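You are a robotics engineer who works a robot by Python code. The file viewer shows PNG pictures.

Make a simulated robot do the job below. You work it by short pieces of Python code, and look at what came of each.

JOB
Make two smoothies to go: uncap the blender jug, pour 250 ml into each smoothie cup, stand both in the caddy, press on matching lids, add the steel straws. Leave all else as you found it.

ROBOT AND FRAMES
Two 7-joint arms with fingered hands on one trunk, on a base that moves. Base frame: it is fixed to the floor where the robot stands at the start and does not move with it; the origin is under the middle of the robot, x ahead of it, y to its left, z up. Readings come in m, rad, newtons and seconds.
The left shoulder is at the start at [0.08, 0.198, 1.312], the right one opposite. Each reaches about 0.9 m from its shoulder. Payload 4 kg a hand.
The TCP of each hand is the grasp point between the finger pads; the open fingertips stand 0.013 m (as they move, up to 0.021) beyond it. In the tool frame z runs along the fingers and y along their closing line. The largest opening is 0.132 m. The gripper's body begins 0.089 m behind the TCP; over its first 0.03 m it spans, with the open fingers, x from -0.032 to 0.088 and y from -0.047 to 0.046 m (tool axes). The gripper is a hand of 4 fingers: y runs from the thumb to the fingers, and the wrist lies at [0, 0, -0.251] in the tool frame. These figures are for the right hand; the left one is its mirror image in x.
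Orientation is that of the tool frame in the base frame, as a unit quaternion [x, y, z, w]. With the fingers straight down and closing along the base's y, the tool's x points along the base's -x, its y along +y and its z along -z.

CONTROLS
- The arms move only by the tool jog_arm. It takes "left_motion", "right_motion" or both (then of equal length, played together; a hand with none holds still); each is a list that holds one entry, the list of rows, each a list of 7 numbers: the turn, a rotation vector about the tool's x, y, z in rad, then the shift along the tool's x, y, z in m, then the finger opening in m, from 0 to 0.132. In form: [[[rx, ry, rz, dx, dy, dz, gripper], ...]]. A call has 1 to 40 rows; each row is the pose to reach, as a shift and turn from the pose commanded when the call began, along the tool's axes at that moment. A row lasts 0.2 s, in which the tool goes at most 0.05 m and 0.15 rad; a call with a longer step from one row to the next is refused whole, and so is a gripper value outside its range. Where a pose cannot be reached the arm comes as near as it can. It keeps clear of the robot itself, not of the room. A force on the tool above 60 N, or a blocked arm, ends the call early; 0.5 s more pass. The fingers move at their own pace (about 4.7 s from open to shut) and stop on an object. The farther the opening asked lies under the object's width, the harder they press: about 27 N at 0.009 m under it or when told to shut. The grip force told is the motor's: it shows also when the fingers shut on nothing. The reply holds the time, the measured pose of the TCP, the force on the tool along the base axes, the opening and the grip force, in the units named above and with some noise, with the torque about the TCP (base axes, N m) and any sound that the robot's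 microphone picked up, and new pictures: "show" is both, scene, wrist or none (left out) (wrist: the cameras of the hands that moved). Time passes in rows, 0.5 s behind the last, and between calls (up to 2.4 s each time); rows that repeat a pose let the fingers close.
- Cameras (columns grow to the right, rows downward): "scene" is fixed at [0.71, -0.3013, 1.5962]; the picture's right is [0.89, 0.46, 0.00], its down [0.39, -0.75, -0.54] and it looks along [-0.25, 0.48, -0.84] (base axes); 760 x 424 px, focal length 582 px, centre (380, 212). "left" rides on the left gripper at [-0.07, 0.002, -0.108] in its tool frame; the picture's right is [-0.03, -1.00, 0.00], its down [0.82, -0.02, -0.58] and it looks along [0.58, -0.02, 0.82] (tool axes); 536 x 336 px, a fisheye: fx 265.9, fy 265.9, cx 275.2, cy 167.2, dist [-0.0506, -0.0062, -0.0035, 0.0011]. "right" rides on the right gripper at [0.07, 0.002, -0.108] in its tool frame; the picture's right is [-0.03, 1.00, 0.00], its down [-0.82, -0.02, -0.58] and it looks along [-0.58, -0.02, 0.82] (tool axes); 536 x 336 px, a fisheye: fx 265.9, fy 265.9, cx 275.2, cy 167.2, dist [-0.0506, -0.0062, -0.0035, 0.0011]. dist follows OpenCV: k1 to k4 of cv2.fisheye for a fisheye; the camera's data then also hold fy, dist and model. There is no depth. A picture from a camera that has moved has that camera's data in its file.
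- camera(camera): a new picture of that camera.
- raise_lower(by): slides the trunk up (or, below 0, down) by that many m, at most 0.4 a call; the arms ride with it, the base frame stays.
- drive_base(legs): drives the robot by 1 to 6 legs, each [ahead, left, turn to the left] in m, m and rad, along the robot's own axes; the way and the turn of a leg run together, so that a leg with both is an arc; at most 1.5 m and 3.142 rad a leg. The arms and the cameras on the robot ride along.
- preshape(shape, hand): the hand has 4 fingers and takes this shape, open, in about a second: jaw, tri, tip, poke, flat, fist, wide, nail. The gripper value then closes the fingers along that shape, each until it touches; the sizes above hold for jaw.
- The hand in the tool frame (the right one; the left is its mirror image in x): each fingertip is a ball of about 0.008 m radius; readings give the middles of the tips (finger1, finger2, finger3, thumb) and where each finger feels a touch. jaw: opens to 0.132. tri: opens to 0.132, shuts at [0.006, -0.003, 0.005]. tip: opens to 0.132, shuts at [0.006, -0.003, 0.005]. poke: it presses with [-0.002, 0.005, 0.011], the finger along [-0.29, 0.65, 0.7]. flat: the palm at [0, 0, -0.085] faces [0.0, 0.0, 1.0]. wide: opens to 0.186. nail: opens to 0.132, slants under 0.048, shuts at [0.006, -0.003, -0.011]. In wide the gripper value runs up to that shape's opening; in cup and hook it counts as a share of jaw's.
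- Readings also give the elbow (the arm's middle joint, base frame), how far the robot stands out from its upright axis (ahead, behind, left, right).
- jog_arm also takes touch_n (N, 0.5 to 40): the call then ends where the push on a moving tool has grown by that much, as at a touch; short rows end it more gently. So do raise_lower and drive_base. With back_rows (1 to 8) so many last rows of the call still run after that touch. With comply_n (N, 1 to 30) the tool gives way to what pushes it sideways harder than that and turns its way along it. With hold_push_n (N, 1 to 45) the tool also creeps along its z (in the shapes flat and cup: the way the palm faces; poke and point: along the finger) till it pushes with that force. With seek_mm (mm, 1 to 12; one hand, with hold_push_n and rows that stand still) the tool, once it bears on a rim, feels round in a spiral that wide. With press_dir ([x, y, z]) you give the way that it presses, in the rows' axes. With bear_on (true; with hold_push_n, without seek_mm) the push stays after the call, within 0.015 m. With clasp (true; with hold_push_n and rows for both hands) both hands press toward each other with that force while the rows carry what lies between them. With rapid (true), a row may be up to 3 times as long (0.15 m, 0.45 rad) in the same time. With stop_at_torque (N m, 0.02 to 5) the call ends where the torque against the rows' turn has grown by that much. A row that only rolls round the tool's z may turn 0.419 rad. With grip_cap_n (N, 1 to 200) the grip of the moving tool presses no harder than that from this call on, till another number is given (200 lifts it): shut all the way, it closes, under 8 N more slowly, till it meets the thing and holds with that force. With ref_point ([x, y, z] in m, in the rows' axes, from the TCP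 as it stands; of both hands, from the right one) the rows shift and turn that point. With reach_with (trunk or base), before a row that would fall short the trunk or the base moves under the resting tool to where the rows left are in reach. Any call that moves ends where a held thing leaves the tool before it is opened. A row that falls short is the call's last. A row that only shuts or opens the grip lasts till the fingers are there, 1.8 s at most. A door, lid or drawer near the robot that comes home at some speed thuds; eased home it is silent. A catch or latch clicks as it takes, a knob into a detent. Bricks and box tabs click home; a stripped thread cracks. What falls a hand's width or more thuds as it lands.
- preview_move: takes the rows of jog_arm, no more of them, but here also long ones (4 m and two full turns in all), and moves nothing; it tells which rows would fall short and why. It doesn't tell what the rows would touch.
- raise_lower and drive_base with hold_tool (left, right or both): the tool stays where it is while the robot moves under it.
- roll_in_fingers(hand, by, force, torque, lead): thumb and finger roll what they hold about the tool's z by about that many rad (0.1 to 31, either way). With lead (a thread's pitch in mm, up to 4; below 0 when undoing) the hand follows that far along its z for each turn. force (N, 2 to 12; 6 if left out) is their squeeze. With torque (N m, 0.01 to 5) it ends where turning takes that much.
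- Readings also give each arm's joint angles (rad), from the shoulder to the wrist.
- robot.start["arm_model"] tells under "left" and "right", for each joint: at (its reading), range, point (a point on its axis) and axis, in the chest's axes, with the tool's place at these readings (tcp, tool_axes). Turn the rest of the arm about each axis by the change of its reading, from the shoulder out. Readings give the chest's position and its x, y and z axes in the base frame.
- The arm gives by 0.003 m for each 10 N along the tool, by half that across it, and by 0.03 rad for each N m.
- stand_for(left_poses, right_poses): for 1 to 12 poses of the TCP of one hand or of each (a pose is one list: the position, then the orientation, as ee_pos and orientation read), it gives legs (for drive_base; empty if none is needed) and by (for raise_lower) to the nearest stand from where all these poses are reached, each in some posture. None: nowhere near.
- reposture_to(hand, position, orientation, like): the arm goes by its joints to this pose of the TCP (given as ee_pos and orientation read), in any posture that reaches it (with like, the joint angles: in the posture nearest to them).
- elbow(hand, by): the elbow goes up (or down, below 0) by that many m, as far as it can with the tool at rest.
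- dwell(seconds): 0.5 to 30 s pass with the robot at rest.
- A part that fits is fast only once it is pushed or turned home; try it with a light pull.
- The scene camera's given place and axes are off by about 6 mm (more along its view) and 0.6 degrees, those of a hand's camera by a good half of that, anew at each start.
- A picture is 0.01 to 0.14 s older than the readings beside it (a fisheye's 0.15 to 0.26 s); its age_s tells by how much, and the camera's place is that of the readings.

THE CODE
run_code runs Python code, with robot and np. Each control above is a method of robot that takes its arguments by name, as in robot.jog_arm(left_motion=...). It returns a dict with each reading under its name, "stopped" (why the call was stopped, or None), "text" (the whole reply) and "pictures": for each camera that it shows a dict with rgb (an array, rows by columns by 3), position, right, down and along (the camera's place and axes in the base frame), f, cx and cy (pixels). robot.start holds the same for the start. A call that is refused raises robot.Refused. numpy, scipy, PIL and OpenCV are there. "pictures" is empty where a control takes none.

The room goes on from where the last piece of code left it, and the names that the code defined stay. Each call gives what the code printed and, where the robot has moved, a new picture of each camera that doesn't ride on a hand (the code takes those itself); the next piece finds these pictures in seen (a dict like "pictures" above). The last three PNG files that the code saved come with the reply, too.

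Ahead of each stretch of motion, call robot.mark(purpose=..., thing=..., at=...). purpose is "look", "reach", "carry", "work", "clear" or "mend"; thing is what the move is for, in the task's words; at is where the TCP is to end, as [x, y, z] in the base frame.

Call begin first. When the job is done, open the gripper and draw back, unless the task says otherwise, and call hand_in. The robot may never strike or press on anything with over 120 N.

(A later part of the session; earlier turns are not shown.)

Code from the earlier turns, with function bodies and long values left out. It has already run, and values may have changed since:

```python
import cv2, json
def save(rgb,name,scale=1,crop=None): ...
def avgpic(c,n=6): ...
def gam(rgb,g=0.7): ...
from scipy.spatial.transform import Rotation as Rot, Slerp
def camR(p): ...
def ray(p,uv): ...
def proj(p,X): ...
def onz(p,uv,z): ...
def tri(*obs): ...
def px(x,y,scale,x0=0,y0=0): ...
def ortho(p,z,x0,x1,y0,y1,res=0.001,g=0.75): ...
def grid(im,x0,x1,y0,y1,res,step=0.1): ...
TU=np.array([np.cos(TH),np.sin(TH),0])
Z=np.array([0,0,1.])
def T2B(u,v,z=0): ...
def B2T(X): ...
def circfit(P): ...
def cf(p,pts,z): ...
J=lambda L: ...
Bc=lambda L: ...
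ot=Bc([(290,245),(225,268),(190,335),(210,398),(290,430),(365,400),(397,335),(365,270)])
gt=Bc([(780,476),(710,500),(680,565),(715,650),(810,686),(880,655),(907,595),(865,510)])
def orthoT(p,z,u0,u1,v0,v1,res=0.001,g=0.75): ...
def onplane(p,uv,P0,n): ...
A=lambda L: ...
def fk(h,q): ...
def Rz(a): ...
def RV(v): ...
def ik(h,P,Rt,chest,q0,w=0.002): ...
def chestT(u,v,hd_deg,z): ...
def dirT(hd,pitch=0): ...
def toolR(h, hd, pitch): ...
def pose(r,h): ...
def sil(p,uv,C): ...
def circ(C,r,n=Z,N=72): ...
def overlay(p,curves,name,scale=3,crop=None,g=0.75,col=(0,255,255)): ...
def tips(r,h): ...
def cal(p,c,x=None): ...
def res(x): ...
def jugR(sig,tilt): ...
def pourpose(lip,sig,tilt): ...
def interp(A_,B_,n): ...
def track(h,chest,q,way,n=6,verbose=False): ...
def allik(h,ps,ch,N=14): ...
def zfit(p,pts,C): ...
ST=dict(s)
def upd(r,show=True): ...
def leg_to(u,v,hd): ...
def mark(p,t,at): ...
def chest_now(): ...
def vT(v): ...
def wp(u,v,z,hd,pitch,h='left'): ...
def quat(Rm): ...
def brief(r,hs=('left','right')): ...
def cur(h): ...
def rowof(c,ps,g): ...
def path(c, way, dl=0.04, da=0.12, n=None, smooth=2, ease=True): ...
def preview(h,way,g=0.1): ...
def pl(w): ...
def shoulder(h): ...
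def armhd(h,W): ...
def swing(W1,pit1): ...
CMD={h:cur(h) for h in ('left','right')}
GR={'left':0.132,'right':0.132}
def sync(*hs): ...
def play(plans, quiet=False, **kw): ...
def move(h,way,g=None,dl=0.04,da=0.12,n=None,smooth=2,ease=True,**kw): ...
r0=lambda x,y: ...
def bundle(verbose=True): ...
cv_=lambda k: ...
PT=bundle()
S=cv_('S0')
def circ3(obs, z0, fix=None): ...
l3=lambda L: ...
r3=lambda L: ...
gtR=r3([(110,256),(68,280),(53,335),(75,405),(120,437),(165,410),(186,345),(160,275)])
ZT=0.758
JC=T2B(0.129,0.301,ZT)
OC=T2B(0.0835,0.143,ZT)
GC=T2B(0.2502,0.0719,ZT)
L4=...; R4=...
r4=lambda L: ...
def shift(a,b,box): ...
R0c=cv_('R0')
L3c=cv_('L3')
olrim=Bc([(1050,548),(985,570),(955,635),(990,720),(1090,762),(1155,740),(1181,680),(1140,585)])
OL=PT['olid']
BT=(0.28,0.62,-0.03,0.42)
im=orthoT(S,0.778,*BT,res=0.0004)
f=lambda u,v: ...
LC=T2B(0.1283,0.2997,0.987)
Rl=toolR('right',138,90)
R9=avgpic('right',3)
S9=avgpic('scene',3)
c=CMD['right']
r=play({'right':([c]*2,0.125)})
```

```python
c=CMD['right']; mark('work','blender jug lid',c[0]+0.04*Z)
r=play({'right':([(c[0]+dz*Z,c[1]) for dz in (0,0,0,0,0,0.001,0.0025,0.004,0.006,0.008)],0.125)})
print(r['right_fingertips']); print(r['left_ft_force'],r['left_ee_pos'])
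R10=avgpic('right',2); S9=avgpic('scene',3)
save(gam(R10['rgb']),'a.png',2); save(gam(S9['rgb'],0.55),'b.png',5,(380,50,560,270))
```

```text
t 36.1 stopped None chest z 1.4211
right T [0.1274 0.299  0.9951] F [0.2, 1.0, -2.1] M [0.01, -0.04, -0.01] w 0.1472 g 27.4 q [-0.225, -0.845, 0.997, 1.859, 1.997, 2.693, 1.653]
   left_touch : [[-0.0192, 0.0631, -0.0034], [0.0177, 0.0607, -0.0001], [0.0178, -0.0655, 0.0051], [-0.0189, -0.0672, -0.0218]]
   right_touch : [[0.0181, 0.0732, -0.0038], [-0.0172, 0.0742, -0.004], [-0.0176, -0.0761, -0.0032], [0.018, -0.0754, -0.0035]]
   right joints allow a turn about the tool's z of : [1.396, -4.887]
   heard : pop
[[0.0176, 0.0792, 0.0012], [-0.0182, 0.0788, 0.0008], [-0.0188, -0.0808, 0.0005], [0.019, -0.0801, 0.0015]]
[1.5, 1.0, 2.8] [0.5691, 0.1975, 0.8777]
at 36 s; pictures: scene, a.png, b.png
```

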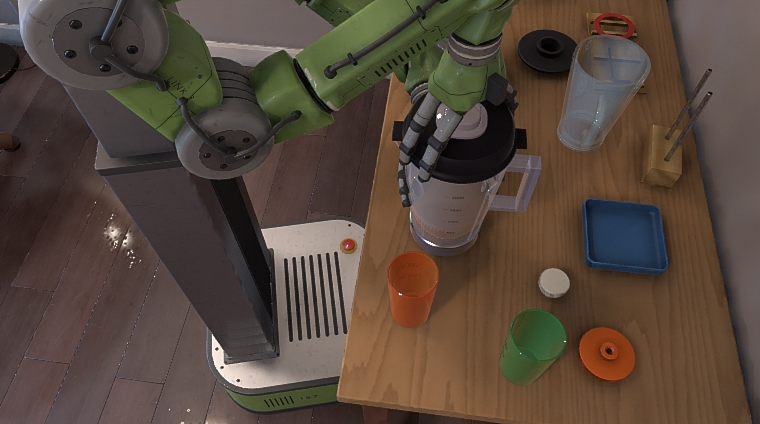

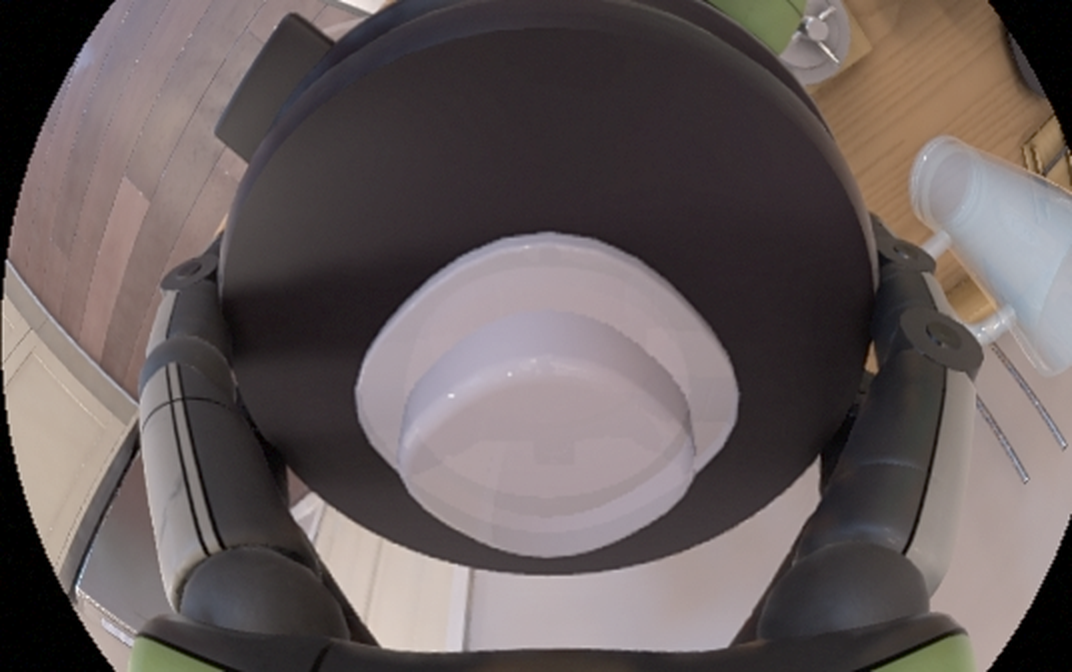

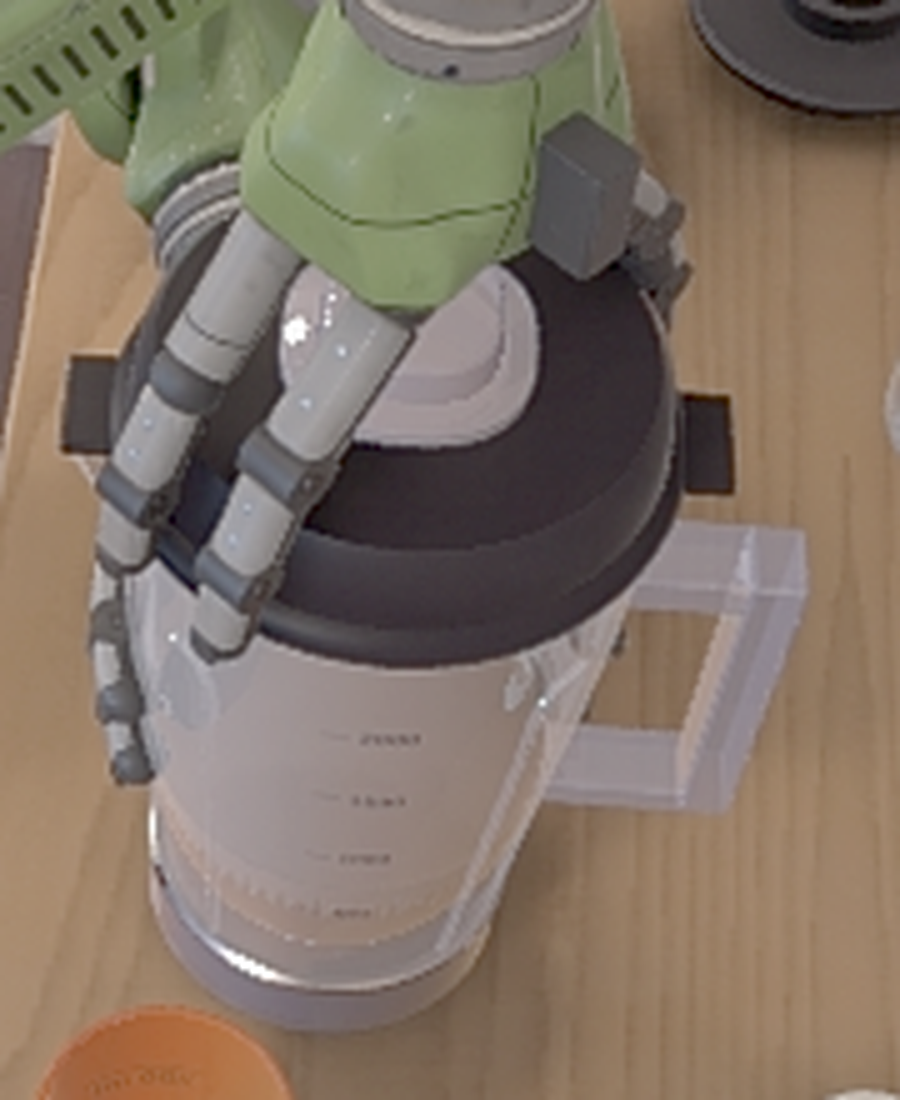

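```python
c=CMD['right']; Rp=toolR('right',184,90); LP=T2B(0.491,0.135,0.775)
mark('carry','blender jug lid',LP)
ps=[(c[0]+0.008*Z,c[1]),(c[0]+0.02*Z,c[1])]; ps+=path(ps[-1],[(c[0]+0.04*Z,c[1]),(T2B(0.30,0.215,1.035),toolR('right',162,90)),(T2B(0.475,0.135,0.965),Rp)],0.035,0.12,smooth=1.5)
pr=robot.preview_move(right_motion=[[rowof(c,p,0.125) for p in ps]]); print(pr['text'])
if pr['text'].startswith('every'):
    r=play({'right':(ps,0.125)})
    S10=avgpic('scene',6); L10=avgpic('left',6); st10=dict(ST)
    save(gam(S10['rgb'],0.8),'a.png',6,(380,85,555,260)); save(gam(L10['rgb'],1),'b.png',2.5)
```

```text
every row is in reach
right fingertips at the last pose, as now bent (base frame): [[0.898, 0.227, 0.964], [0.931, 0.242, 0.964], [0.997, 0.096, 0.965], [0.962, 0.081, 0.964]]
t 39.9 stopped None chest z 1.4245
right T [0.4735 0.1336 0.9644] F [0.4, 0.0, -2.0] M [0.0, 0.03, -0.02] w 0.1465 g 26.9 q [0.375, 0.463, 0.639, 0.545, 2.471, 2.019, 0.726]
   left_touch : [[-0.0182, 0.0635, -0.0041], [0.0179, 0.0605, -0.0003], [0.0178, -0.0659, 0.0052], [-0.0186, -0.0681, -0.0218]]
   right_touch : [[0.0182, 0.0734, -0.0038], [-0.0172, 0.0736, -0.0042], [-0.0179, -0.0758, -0.0036], [0.0168, -0.0751, -0.0034]]
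   right joints allow a turn about the tool's z of : [2.269, -3.84]
at 40 s; pictures: scene, a.png, b.png
```

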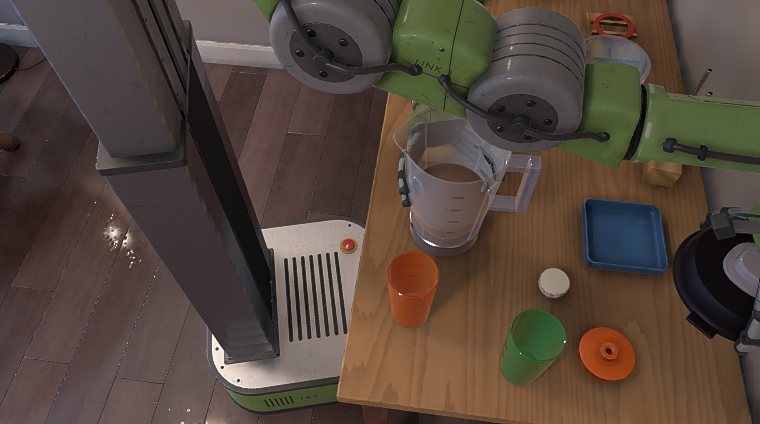

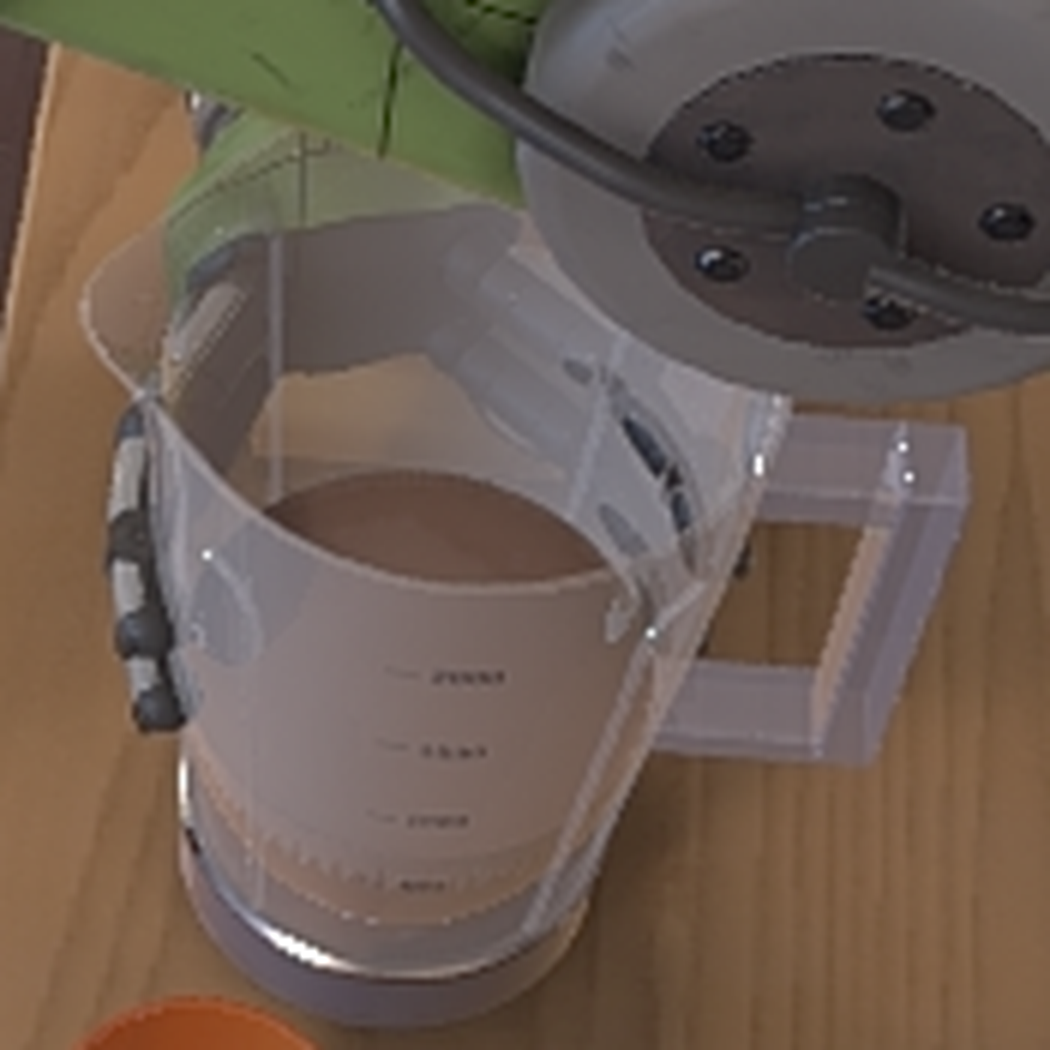

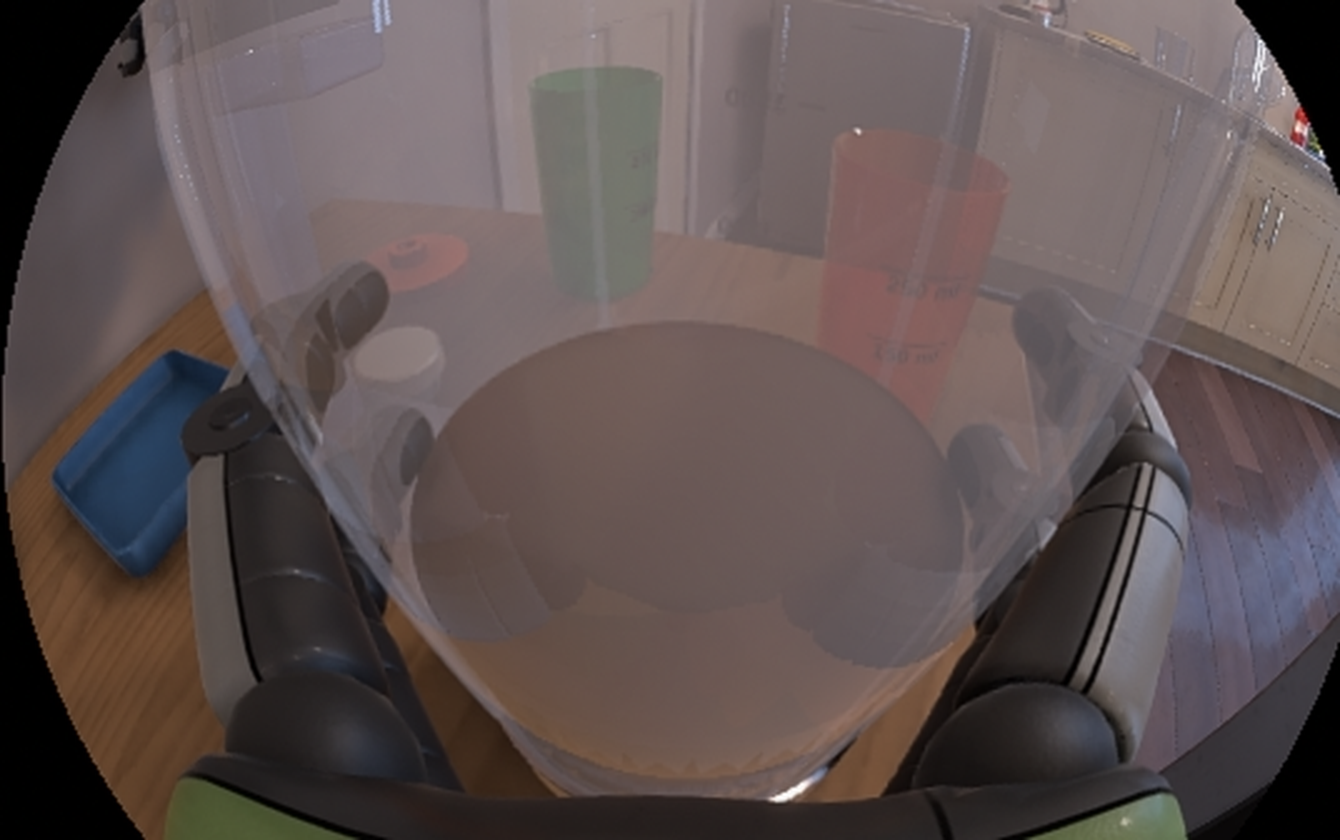

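```python
Sc=cal(S10,'scene'); j2=lambda L:[px(x,y,6,380,85) for x,y in L]
rim=j2([(175,432),(260,513),(370,570),(490,592),(610,578),(700,535),(770,440),(190,190),(250,135)])
for z in (0.983,0.986,0.989):
    c_,r_,e=cf(Sc,rim,z); print(z,B2T(c_),r_,e,[ (B2T(onz(Sc,q,z))-B2T(c_))[:2].round(4) for q in j2([(140,390),(100,350),(83,305),(103,262),(160,220)])])
print('base',B2T(cf(Sc,j2([(184,870),(210,940),(280,998),(400,1026),(500,1000),(565,945),(588,900)]),ZT)[0]))
print('handle',[B2T(onz(Sc,q,0.9495)) for q in j2([(963,427),(970,505)])])
HL0=cur('left'); print('left cmd-meas',vT(CMD['left'][0]-HL0[0]),np.degrees(Rot.from_matrix(CMD['left'][1].T@HL0[1]).as_rotvec()))
c=CMD['left']; mark('carry','blender jug',c[0]+0.018*Z)
r=play({'left':([(c[0]+dz*Z,c[1]) for dz in (0.002,0.006,0.011,0.016,0.018,0.018,0.018,0.018,0.018)],0.10)})
L11=avgpic('left',4); save(gam(L11['rgb'],1),'b.png',2.5)
print(r['left_fingertips'])
print('left cmd-meas',vT(CMD['left'][0]-cur('left')[0]),np.degrees(Rot.from_matrix(CMD['left'][1].T@cur('left')[1]).as_rotvec()))
```

```text
0.983 [0.1284 0.3023 0.    ] 0.07473094556932071 0.001084910194985908 [array([-0.0727, -0.0277]), array([-0.0829, -0.0171]), array([-0.0881, -0.0043]), array([-0.0849,  0.009 ]), array([-0.0731,  0.0233])]
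0.986 [0.1282 0.2997 0.    ] 0.07436560481548357 0.0010796063425395307 [array([-0.0724, -0.0276]), array([-0.0825, -0.0171]), array([-0.0877, -0.0043]), array([-0.0845,  0.009 ]), array([-0.0727,  0.0231])]
0.989 [0.1281 0.2971 0.    ] 0.07400026406165178 0.0010743024900931564 [array([-0.072 , -0.0274]), array([-0.0821, -0.017 ]), array([-0.0873, -0.0043]), array([-0.0841,  0.0089]), array([-0.0724,  0.023 ])]
base [0.127  0.3011 0.    ]
handle [array([0.2466, 0.3118, 0.9495]), array([0.2475, 0.2889, 0.9495])]
left cmd-meas [ 0.     0.002 -0.002] [-0.1637  0.201  -0.105 ]
t 42.6 stopped None chest z 1.4239
left T [0.1293 0.2989 0.8963] F [0.0, -0.1, -13.3] M [0.0, 0.05, -0.02] w 0.122 g 26.8 q [-0.421, -0.445, 0.627, 0.836, -1.794, 1.333, 2.204]
   left_mean force : [0.09, -0.06, -14.15]
   left_touch : [[-0.0186, 0.0637, -0.0044], [0.018, 0.0604, 0.0], [0.0175, -0.0663, 0.0047], [-0.0193, -0.0689, -0.0214]]
   right_mean force : [-0.09, 0.14, -1.43]
   right_touch : [[0.0178, 0.0729, -0.0036], [-0.0176, 0.0736, -0.0038], [-0.018, -0.0766, -0.0031], [0.0173, -0.0749, -0.0042]]
   left joints allow a turn about the tool's z of : [5.236, -0.873]
[[-0.0176, 0.067, 0.0061], [0.0177, 0.0641, 0.0076], [0.0186, -0.0703, 0.0045], [-0.0184, -0.075, 0.0017]]
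left cmd-meas [ 0.002  0.001 -0.002] [ 0.0192  0.2735 -0.1316]
at 43 s; pictures: scene, b.png
```

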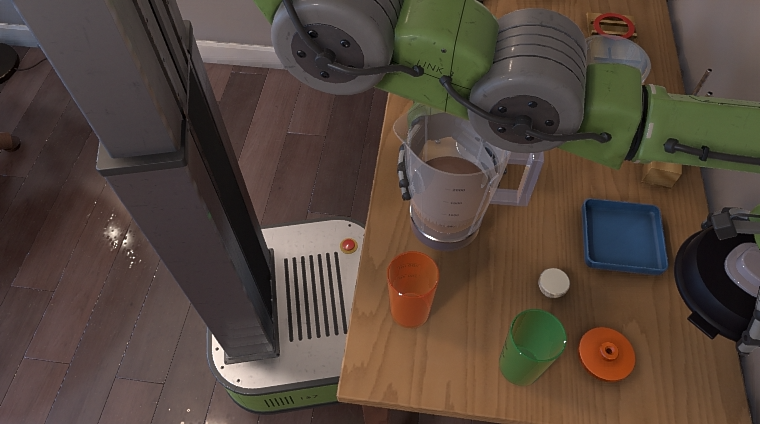

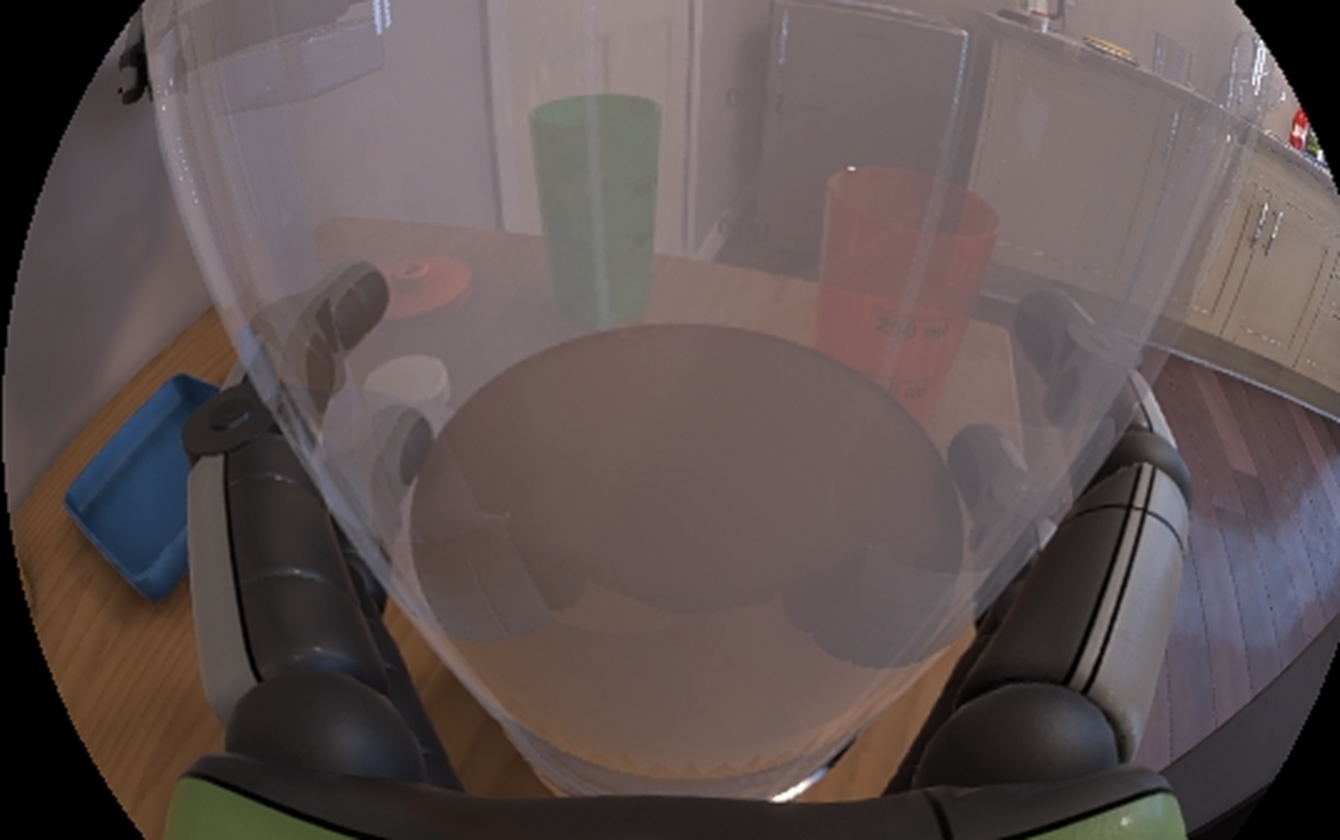

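```python
mark('carry','blender jug lid',LP)
r=brief(robot.raise_lower(by=-0.13,hold_tool='left')); sync()
S11=avgpic('scene',4); Sc=cal(S11,'scene'); c=cur('right')
overlay(Sc,[circ(c[0]+0.004*Z,0.078),circ(LP+0.004*Z,0.078),circ(c[0]+0.034*Z,0.067)],'a.png',5,(560,200,760,424))
R11=avgpic('right',3); save(gam(R11['rgb']),'b.png',2)
```

```text
t 47.7 stopped None chest z 1.3324
left T [0.1303 0.299  0.8954] F [-1.1, 0.0, -13.0] M [-0.06, 0.09, 0.0] w 0.122 g 27.5 q [-0.421, -0.679, 0.794, 1.19, -1.925, 1.306, 2.531]
right T [0.4739 0.1329 0.8581] F [-0.2, -0.2, -0.7] M [0.01, 0.0, 0.0] w 0.1467 g 27.0 q [0.374, 0.49, 0.524, 0.63, 2.473, 2.014, 0.73]
   left_touch : [[-0.0183, 0.0625, -0.0037], [0.0183, 0.0603, 0.0005], [0.0183, -0.066, 0.005], [-0.0194, -0.068, -0.0214]]
   right_touch : [[0.0177, 0.0727, -0.0031], [-0.0167, 0.0734, -0.0032], [-0.0185, -0.0757, -0.0031], [0.0169, -0.0762, -0.0044]]
   right hand out of reach, approached as far as the arm can : row 1
at 48 s; pictures: scene, a.png, b.png
```

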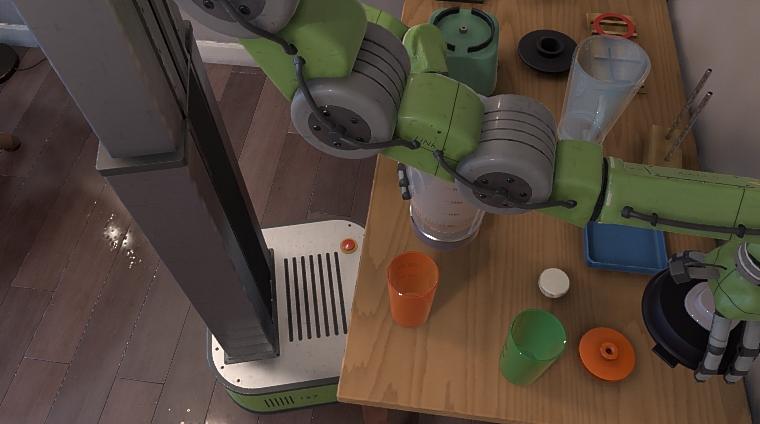

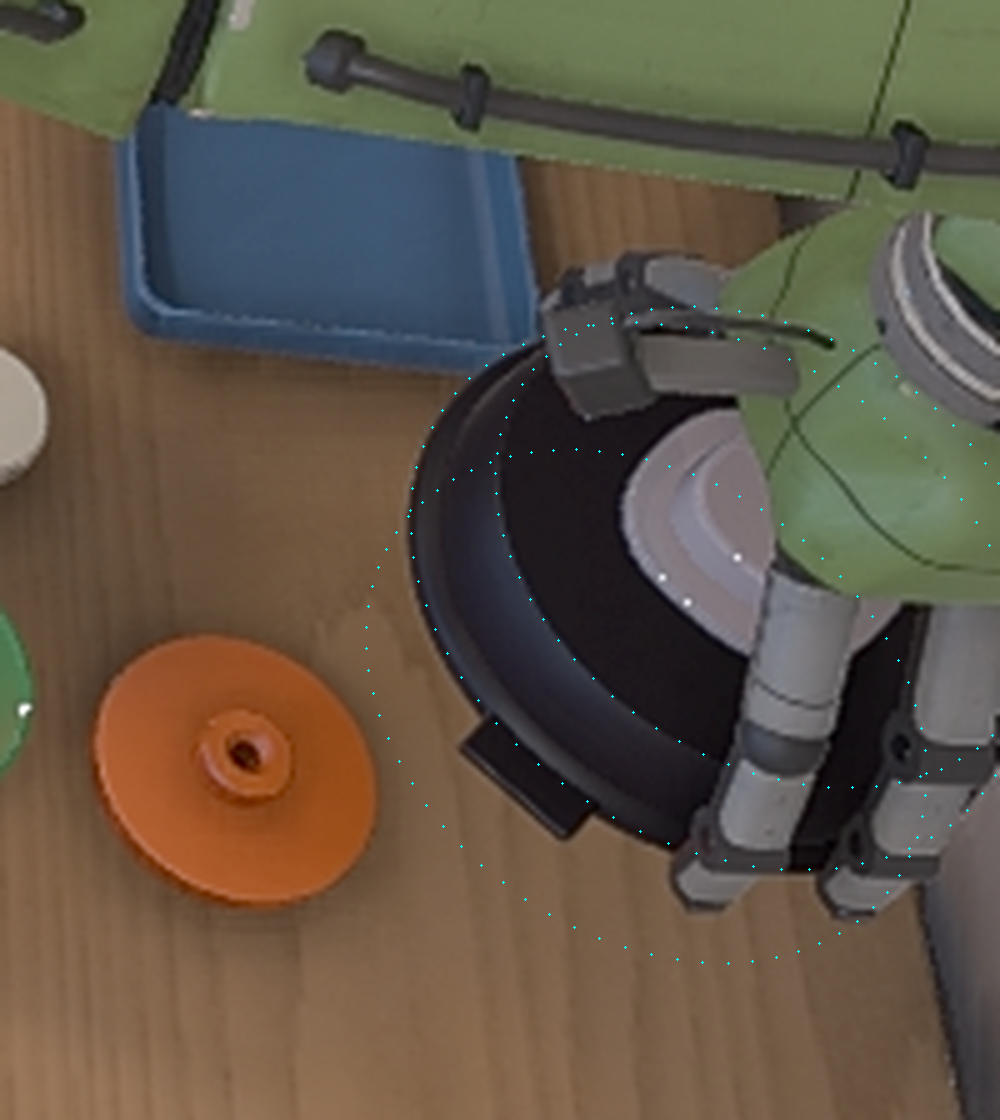

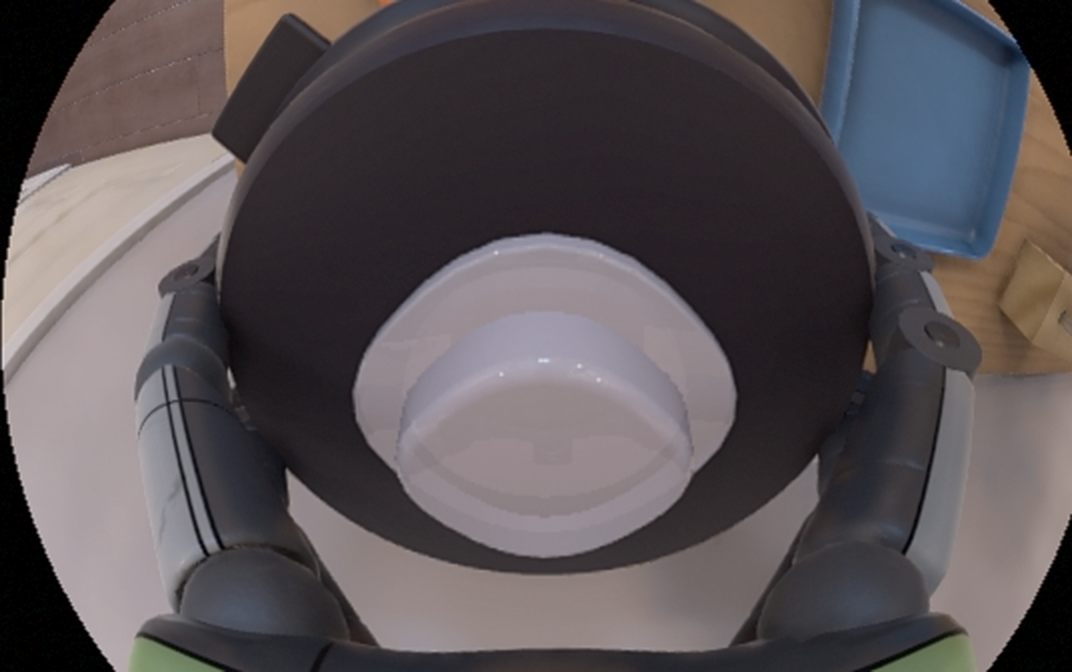

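```python
Rp=toolR('right',190,90); LP=T2B(0.4925,0.136,0.775)
preview('right',[(LP+0.045*Z,Rp),(LP-0.005*Z,Rp)],0.125)
r=move('right',[(LP+0.04*Z,Rp)],0.125,dl=0.02)
if abs(r['right_ee_pos'][2]-0.815)<0.005:
    r=move('right',[(LP-0.005*Z,Rp)],0.125,dl=0.005,touch_n=3)
S11=avgpic('scene',3); save(gam(S11['rgb']),'a.png',5,(560,200,760,424))
```

```text
every row is in reach
right fingertips at the last pose, as now bent (base frame): [[0.909, 0.23, 0.77], [0.94, 0.248, 0.771], [1.02, 0.11, 0.772], [0.989, 0.092, 0.772]]
t 49.5 stopped None chest z 1.3324
right T [0.4916 0.138  0.8155] F [-0.5, -0.3, -0.5] M [-0.02, 0.04, 0.0] w 0.1475 g 27.0 q [0.365, 0.674, 0.288, 0.515, 2.595, 1.772, 0.754]
   left_touch : [[-0.0186, 0.0632, -0.0035], [0.0177, 0.0595, 0.0004], [0.0177, -0.066, 0.0055], [-0.0198, -0.0681, -0.0224]]
   right_touch : [[0.0185, 0.0727, -0.0025], [-0.0165, 0.0729, -0.0027], [-0.0182, -0.0759, -0.0043], [0.0169, -0.0756, -0.0041]]
   right joints allow a turn about the tool's z of : [2.269, -3.84]
t 52.3 stopped stopped in row 11 (right hand): the force on the tool changed by as much as was asked; the commanded pose now lies on the row's line, as far along as the tool got chest z 1.3324
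right T [0.4929 0.1389 0.7747] F [0.4, 0.4, -0.5] M [0.03, 0.03, -0.02] w 0.1476 g 27.3 q [0.363, 0.855, 0.044, 0.398, 2.697, 1.532, 0.855]
   left_touch : [[-0.0194, 0.0634, -0.0041], [0.0175, 0.0597, 0.0001], [0.018, -0.0664, 0.005], [-0.0188, -0.0677, -0.0225]]
   right_touch : [[0.0187, 0.0732, -0.0036], [-0.0165, 0.0729, -0.0032], [-0.0184, -0.0759, -0.003], [0.0174, -0.0768, -0.0035]]
   right joints allow a turn about the tool's z of : [2.094, -3.84]
   stopped in row 11 (right hand) : the force on the tool changed by as much as was asked; the commanded pose now lies on the row's line, as far along as the tool got
at 52 s; pictures: scene, a.png
```

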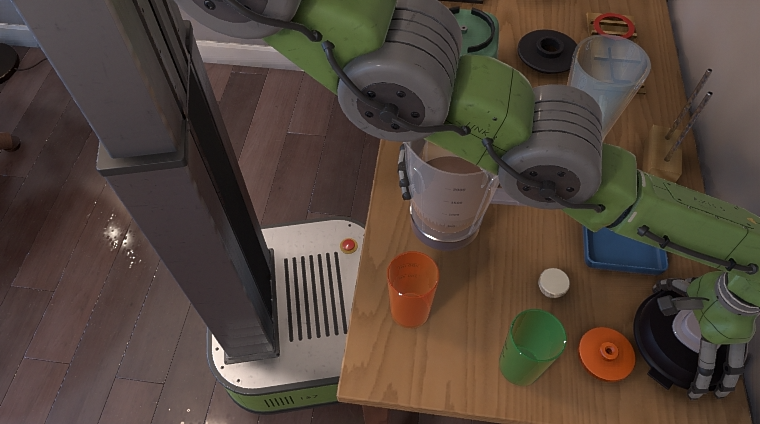

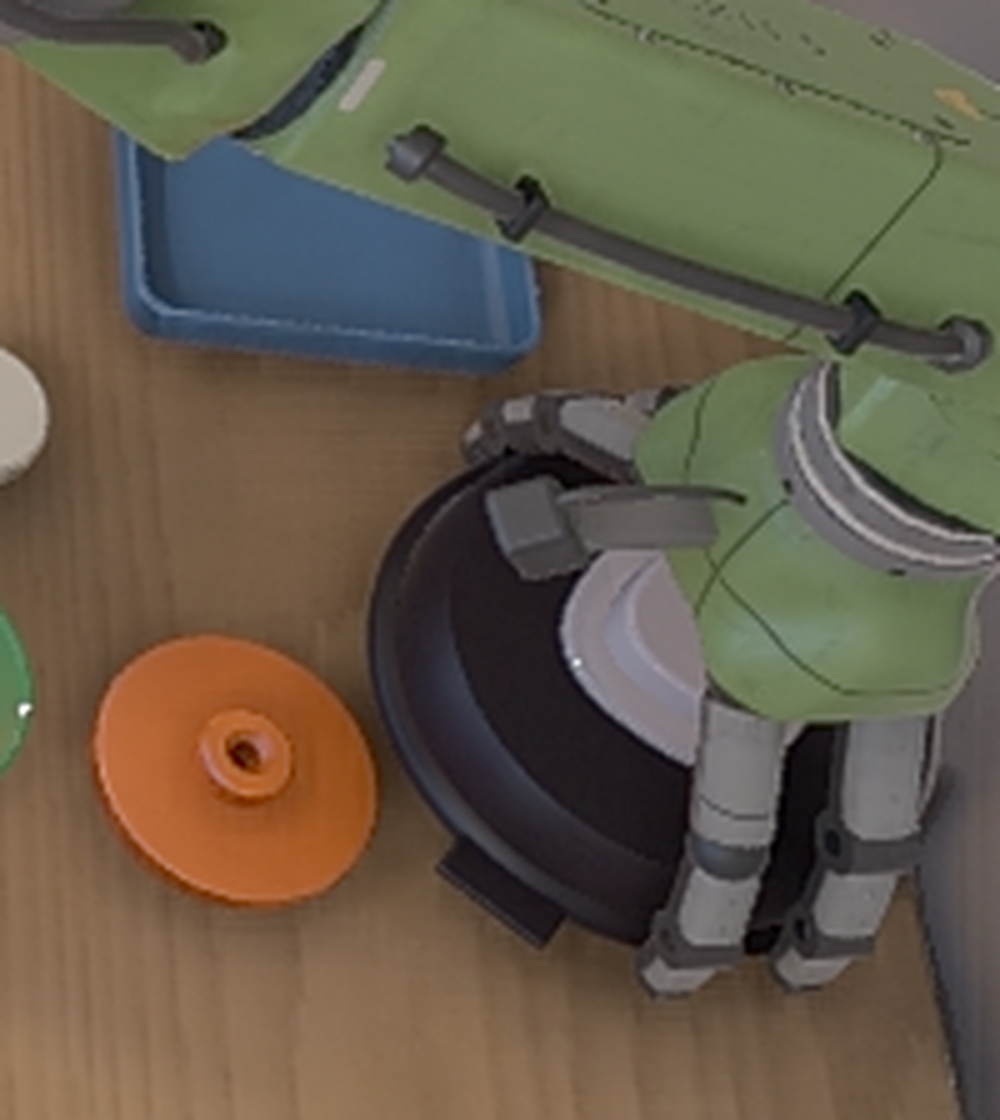

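```python
FL=RV([0,0,np.pi])
Rw=toolR('right',65,68)@FL; PW=T2B(0.10,-0.06,0.855)
c=CMD['right']; mark('clear','blender jug lid',PW)
ps=[c,(c[0]+0.012*Z,c[1])]; ps+=path(ps[-1],[(c[0]+0.085*Z-0.005*TU,c[1]),(T2B(0.41,-0.03,0.95),toolR('right',25,88)@FL),(T2B(0.22,-0.09,0.93),toolR('right',50,78)@FL),(PW,Rw)],0.042,0.13)
gs=[0.168]*3+[0.175]*(len(ps)-3)
pr=robot.preview_move(right_motion=[[rowof(c,p,g) for p,g in zip(ps,gs)]]); print(pr['text'])
e,q=track('right',chest_now(),np.array(ST['right_joint angles']),ps[::5]+ps[-1:],2,True)
if pr['text'].startswith('every'):
    r=play({'right':(ps,gs)})
    R12=avgpic('right',8); S12=avgpic('scene',8); save(gam(R12['rgb'][::-1,::-1].copy(),0.9),'a.png',2.5)
```

```text
every row is in reach
right fingertips at the last pose, as now bent (base frame): [[0.585, -0.161, 0.848], [0.588, -0.128, 0.861], [0.746, -0.141, 0.863], [0.744, -0.175, 0.849]]
right [0.36 0.87 0.03 0.39 2.7  1.53 0.86] err 0.000 elbow [0.21  0.164 1.146] wrist [0.492 0.138 1.026]
right [0.46 0.43 0.65 0.64 2.43 2.11 0.4 ] err 0.000 elbow [0.159 0.145 1.13 ] wrist [0.46  0.085 1.139]
right [ 0.81  0.07  1.13  0.69  2.34  2.35 -0.38] err 0.000 elbow [0.084 0.097 1.135] wrist [ 0.342 -0.059  1.195]
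right [ 1.26 -0.47  1.43  0.83  2.48  2.41 -1.24] err 0.000 elbow [-0.026  0.121  1.116] wrist [ 0.141 -0.135  1.146]
right [ 1.47 -0.61  1.46  0.77  2.52  2.4  -1.62] err 0.000 elbow [-0.051  0.14   1.11 ] wrist [ 0.06  -0.145  1.088]
t 57.6 stopped None chest z 1.3353
right T [ 0.0977 -0.0612  0.8582] F [0.1, 0.1, -0.7] M [-0.01, -0.04, 0.04] w 0.1749 g 0.1 q [1.468, -0.602, 1.457, 0.763, 2.524, 2.391, -1.618]
   left_touch : [[-0.0195, 0.063, -0.0038], [0.018, 0.0602, -0.0001], [0.0184, -0.0659, 0.0048], [-0.0185, -0.0683, -0.0229]]
   right joints allow a turn about the tool's z of : [4.887, -1.396]
at 58 s; pictures: scene, a.png
```

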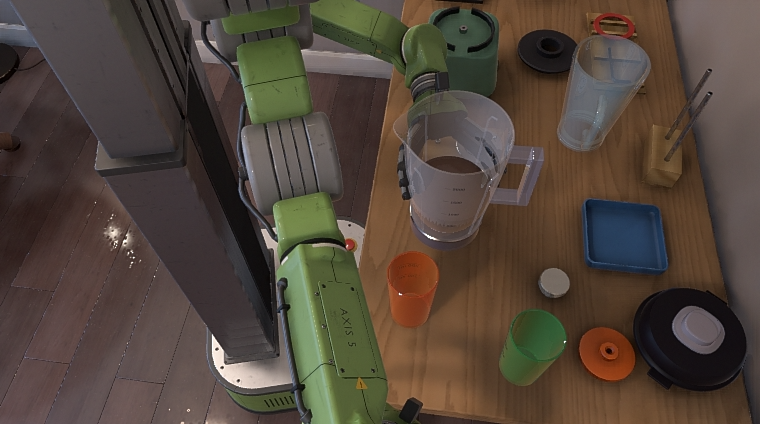

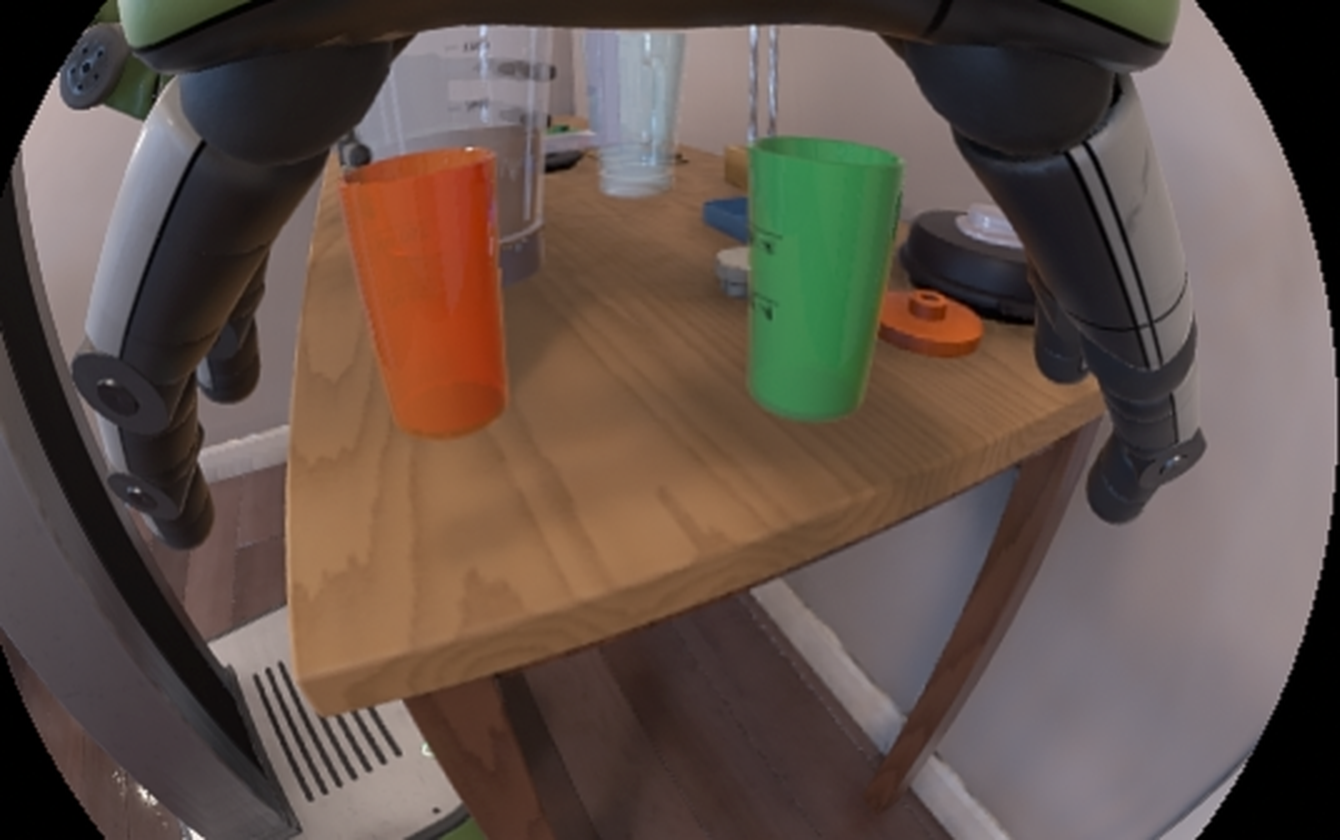

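```python
Rc=cal(R12,'right'); Sc=cal(S12,'scene')
def flipcam(p):
    q=dict(p); H,W=p['rgb'].shape[:2]; q['rgb']=p['rgb'][::-1,::-1].copy(); q['right']=-p['right']; q['down']=-p['down']; q['cx']=W-1-p['cx']; q['cy']=H-1-p['cy']; return q
Rf=flipcam(Rc)
f25=lambda L:[px(x,y,2.5) for x,y in L]
otR4=f25([(335,42),(295,68),(277,125),(295,168),(335,184),(385,160),(404,105),(385,58)])
X,r_,e=circ3([(S,ot),(cal(R4,'right'),otR4)],0.88); print('orange rim',B2T(X),r_,e); ORIM=X
X,r_,e=circ3([(S,gt),(cv_('R3'),gtR)],0.88); print('green rim',B2T(X),r_,e); GRIM=X
def hitcone(p,uv,C,rf,far=False):
    o,d=ray(p,uv); t=np.arange(0.05,1.2,0.0001); X=o+t[:,None]*d
    ins=np.where(np.linalg.norm(X[:,:2]-C[:2],axis=1)<rf(X[:,2]-ZT))[0]
    return X[ins[-1 if far else 0]] if len(ins) else np.full(3,np.nan)
rcup=lambda h:0.029+0.0065*h/0.125
print('green marks',[hitcone(Rf,q,GC,rcup)[2]-ZT for q in f25([(772,235),(768,301)])],[hitcone(R0c,q,GC,rcup)[2]-ZT for q in [r0(380,840),r0(368,783)]])
print('orange marks',[hitcone(cal(L4,'left'),q,OC,rcup)[2]-ZT for q in f25([(905,271),(893,339)])],[hitcone(cal(L11,'left'),q,OC,rcup)[2]-ZT for q in f25([(915,317)])])
cv=[circ(OC,0.030),circ(ORIM,0.0355),circ(GC,0.029),circ(GRIM,0.0353),circ(GC+0.085*Z,0.0335),circ(OC+0.085*Z,0.0335)]
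overlay(Rf,cv,'a.png',6,(125,40,375,185),0.9)
JC1=T2B(0.1279,0.3003,ZT); RJ0=jugR(181,0); gP=RJ0.T@(HL0[0]-JC1); gR=RJ0.T@HL0[1]; LIP=np.array([0.0875,0,0.2275])
def jugpose(hp=None):
    P_,R_=hp or cur('left'); Rj=R_@gR.T; return P_-Rj@gP,Rj
def jugcurves():
    P_,Rj=jugpose(); return [circ(P_,0.0575,Rj[:,2]),circ(P_+0.2275*Rj[:,2],0.0745,Rj[:,2]),(P_+Rj@LIP)[None]]
overlay(Sc,jugcurves(),'b.png',6,(380,80,555,260),0.9)
surf=l3([(490,437),(350,468),(283,555),(330,660),(450,725),(580,742),(720,705),(790,620),(740,520),(620,452)])
print('surface',zfit(L3c,surf,JC),'liquid bottom',hitcone(L3c,l3([(520,884)])[0],JC,lambda h:0.056+0*h)[2]-ZT)
print('jug marks',[hitcone(S,q,JC,lambda h:0.059+0.07*h)[2]-ZT for q in J([(370,698),(362,772),(355,843),(348,908)])])
print('wall',[np.round(sil(L3c,q,JC),4) for q in l3([(205,80),(222,300),(262,550),(292,750),(985,205),(925,380),(830,580),(740,760)])])
```

```text
orange rim [0.0845 0.1405 0.8847] 0.0353776923852235 0.0006755324008468564
green rim [0.2505 0.0719 0.8853] 0.035242566426644 0.0007517338190391556
green marks [np.float64(0.09177307313941807), np.float64(0.06056310083009431)] [np.float64(0.09699354994458531), np.float64(0.06350760057477134)]
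orange marks [np.float64(0.09237207552193039), np.float64(0.061556405173228135)] [np.float64(0.09565208519825408)]
surface (np.float64(0.8540000000000001), np.float64(0.0005867405014101587), np.float64(0.060344849773009954)) liquid bottom 0.04562527001747929
jug marks [np.float64(0.1904763789479449), np.float64(0.15693026881804384), np.float64(0.12231020480698052), np.float64(0.08835583672731417)]
wall [array([0.0718, 0.2083]), array([0.0699, 0.1635]), array([0.0641, 0.1023]), array([0.0592, 0.0367]), array([0.0759, 0.2059]), array([0.0728, 0.1688]), array([0.0661, 0.1176]), array([0.0599, 0.0584])]
at 58 s; pictures: a.png, b.png
```

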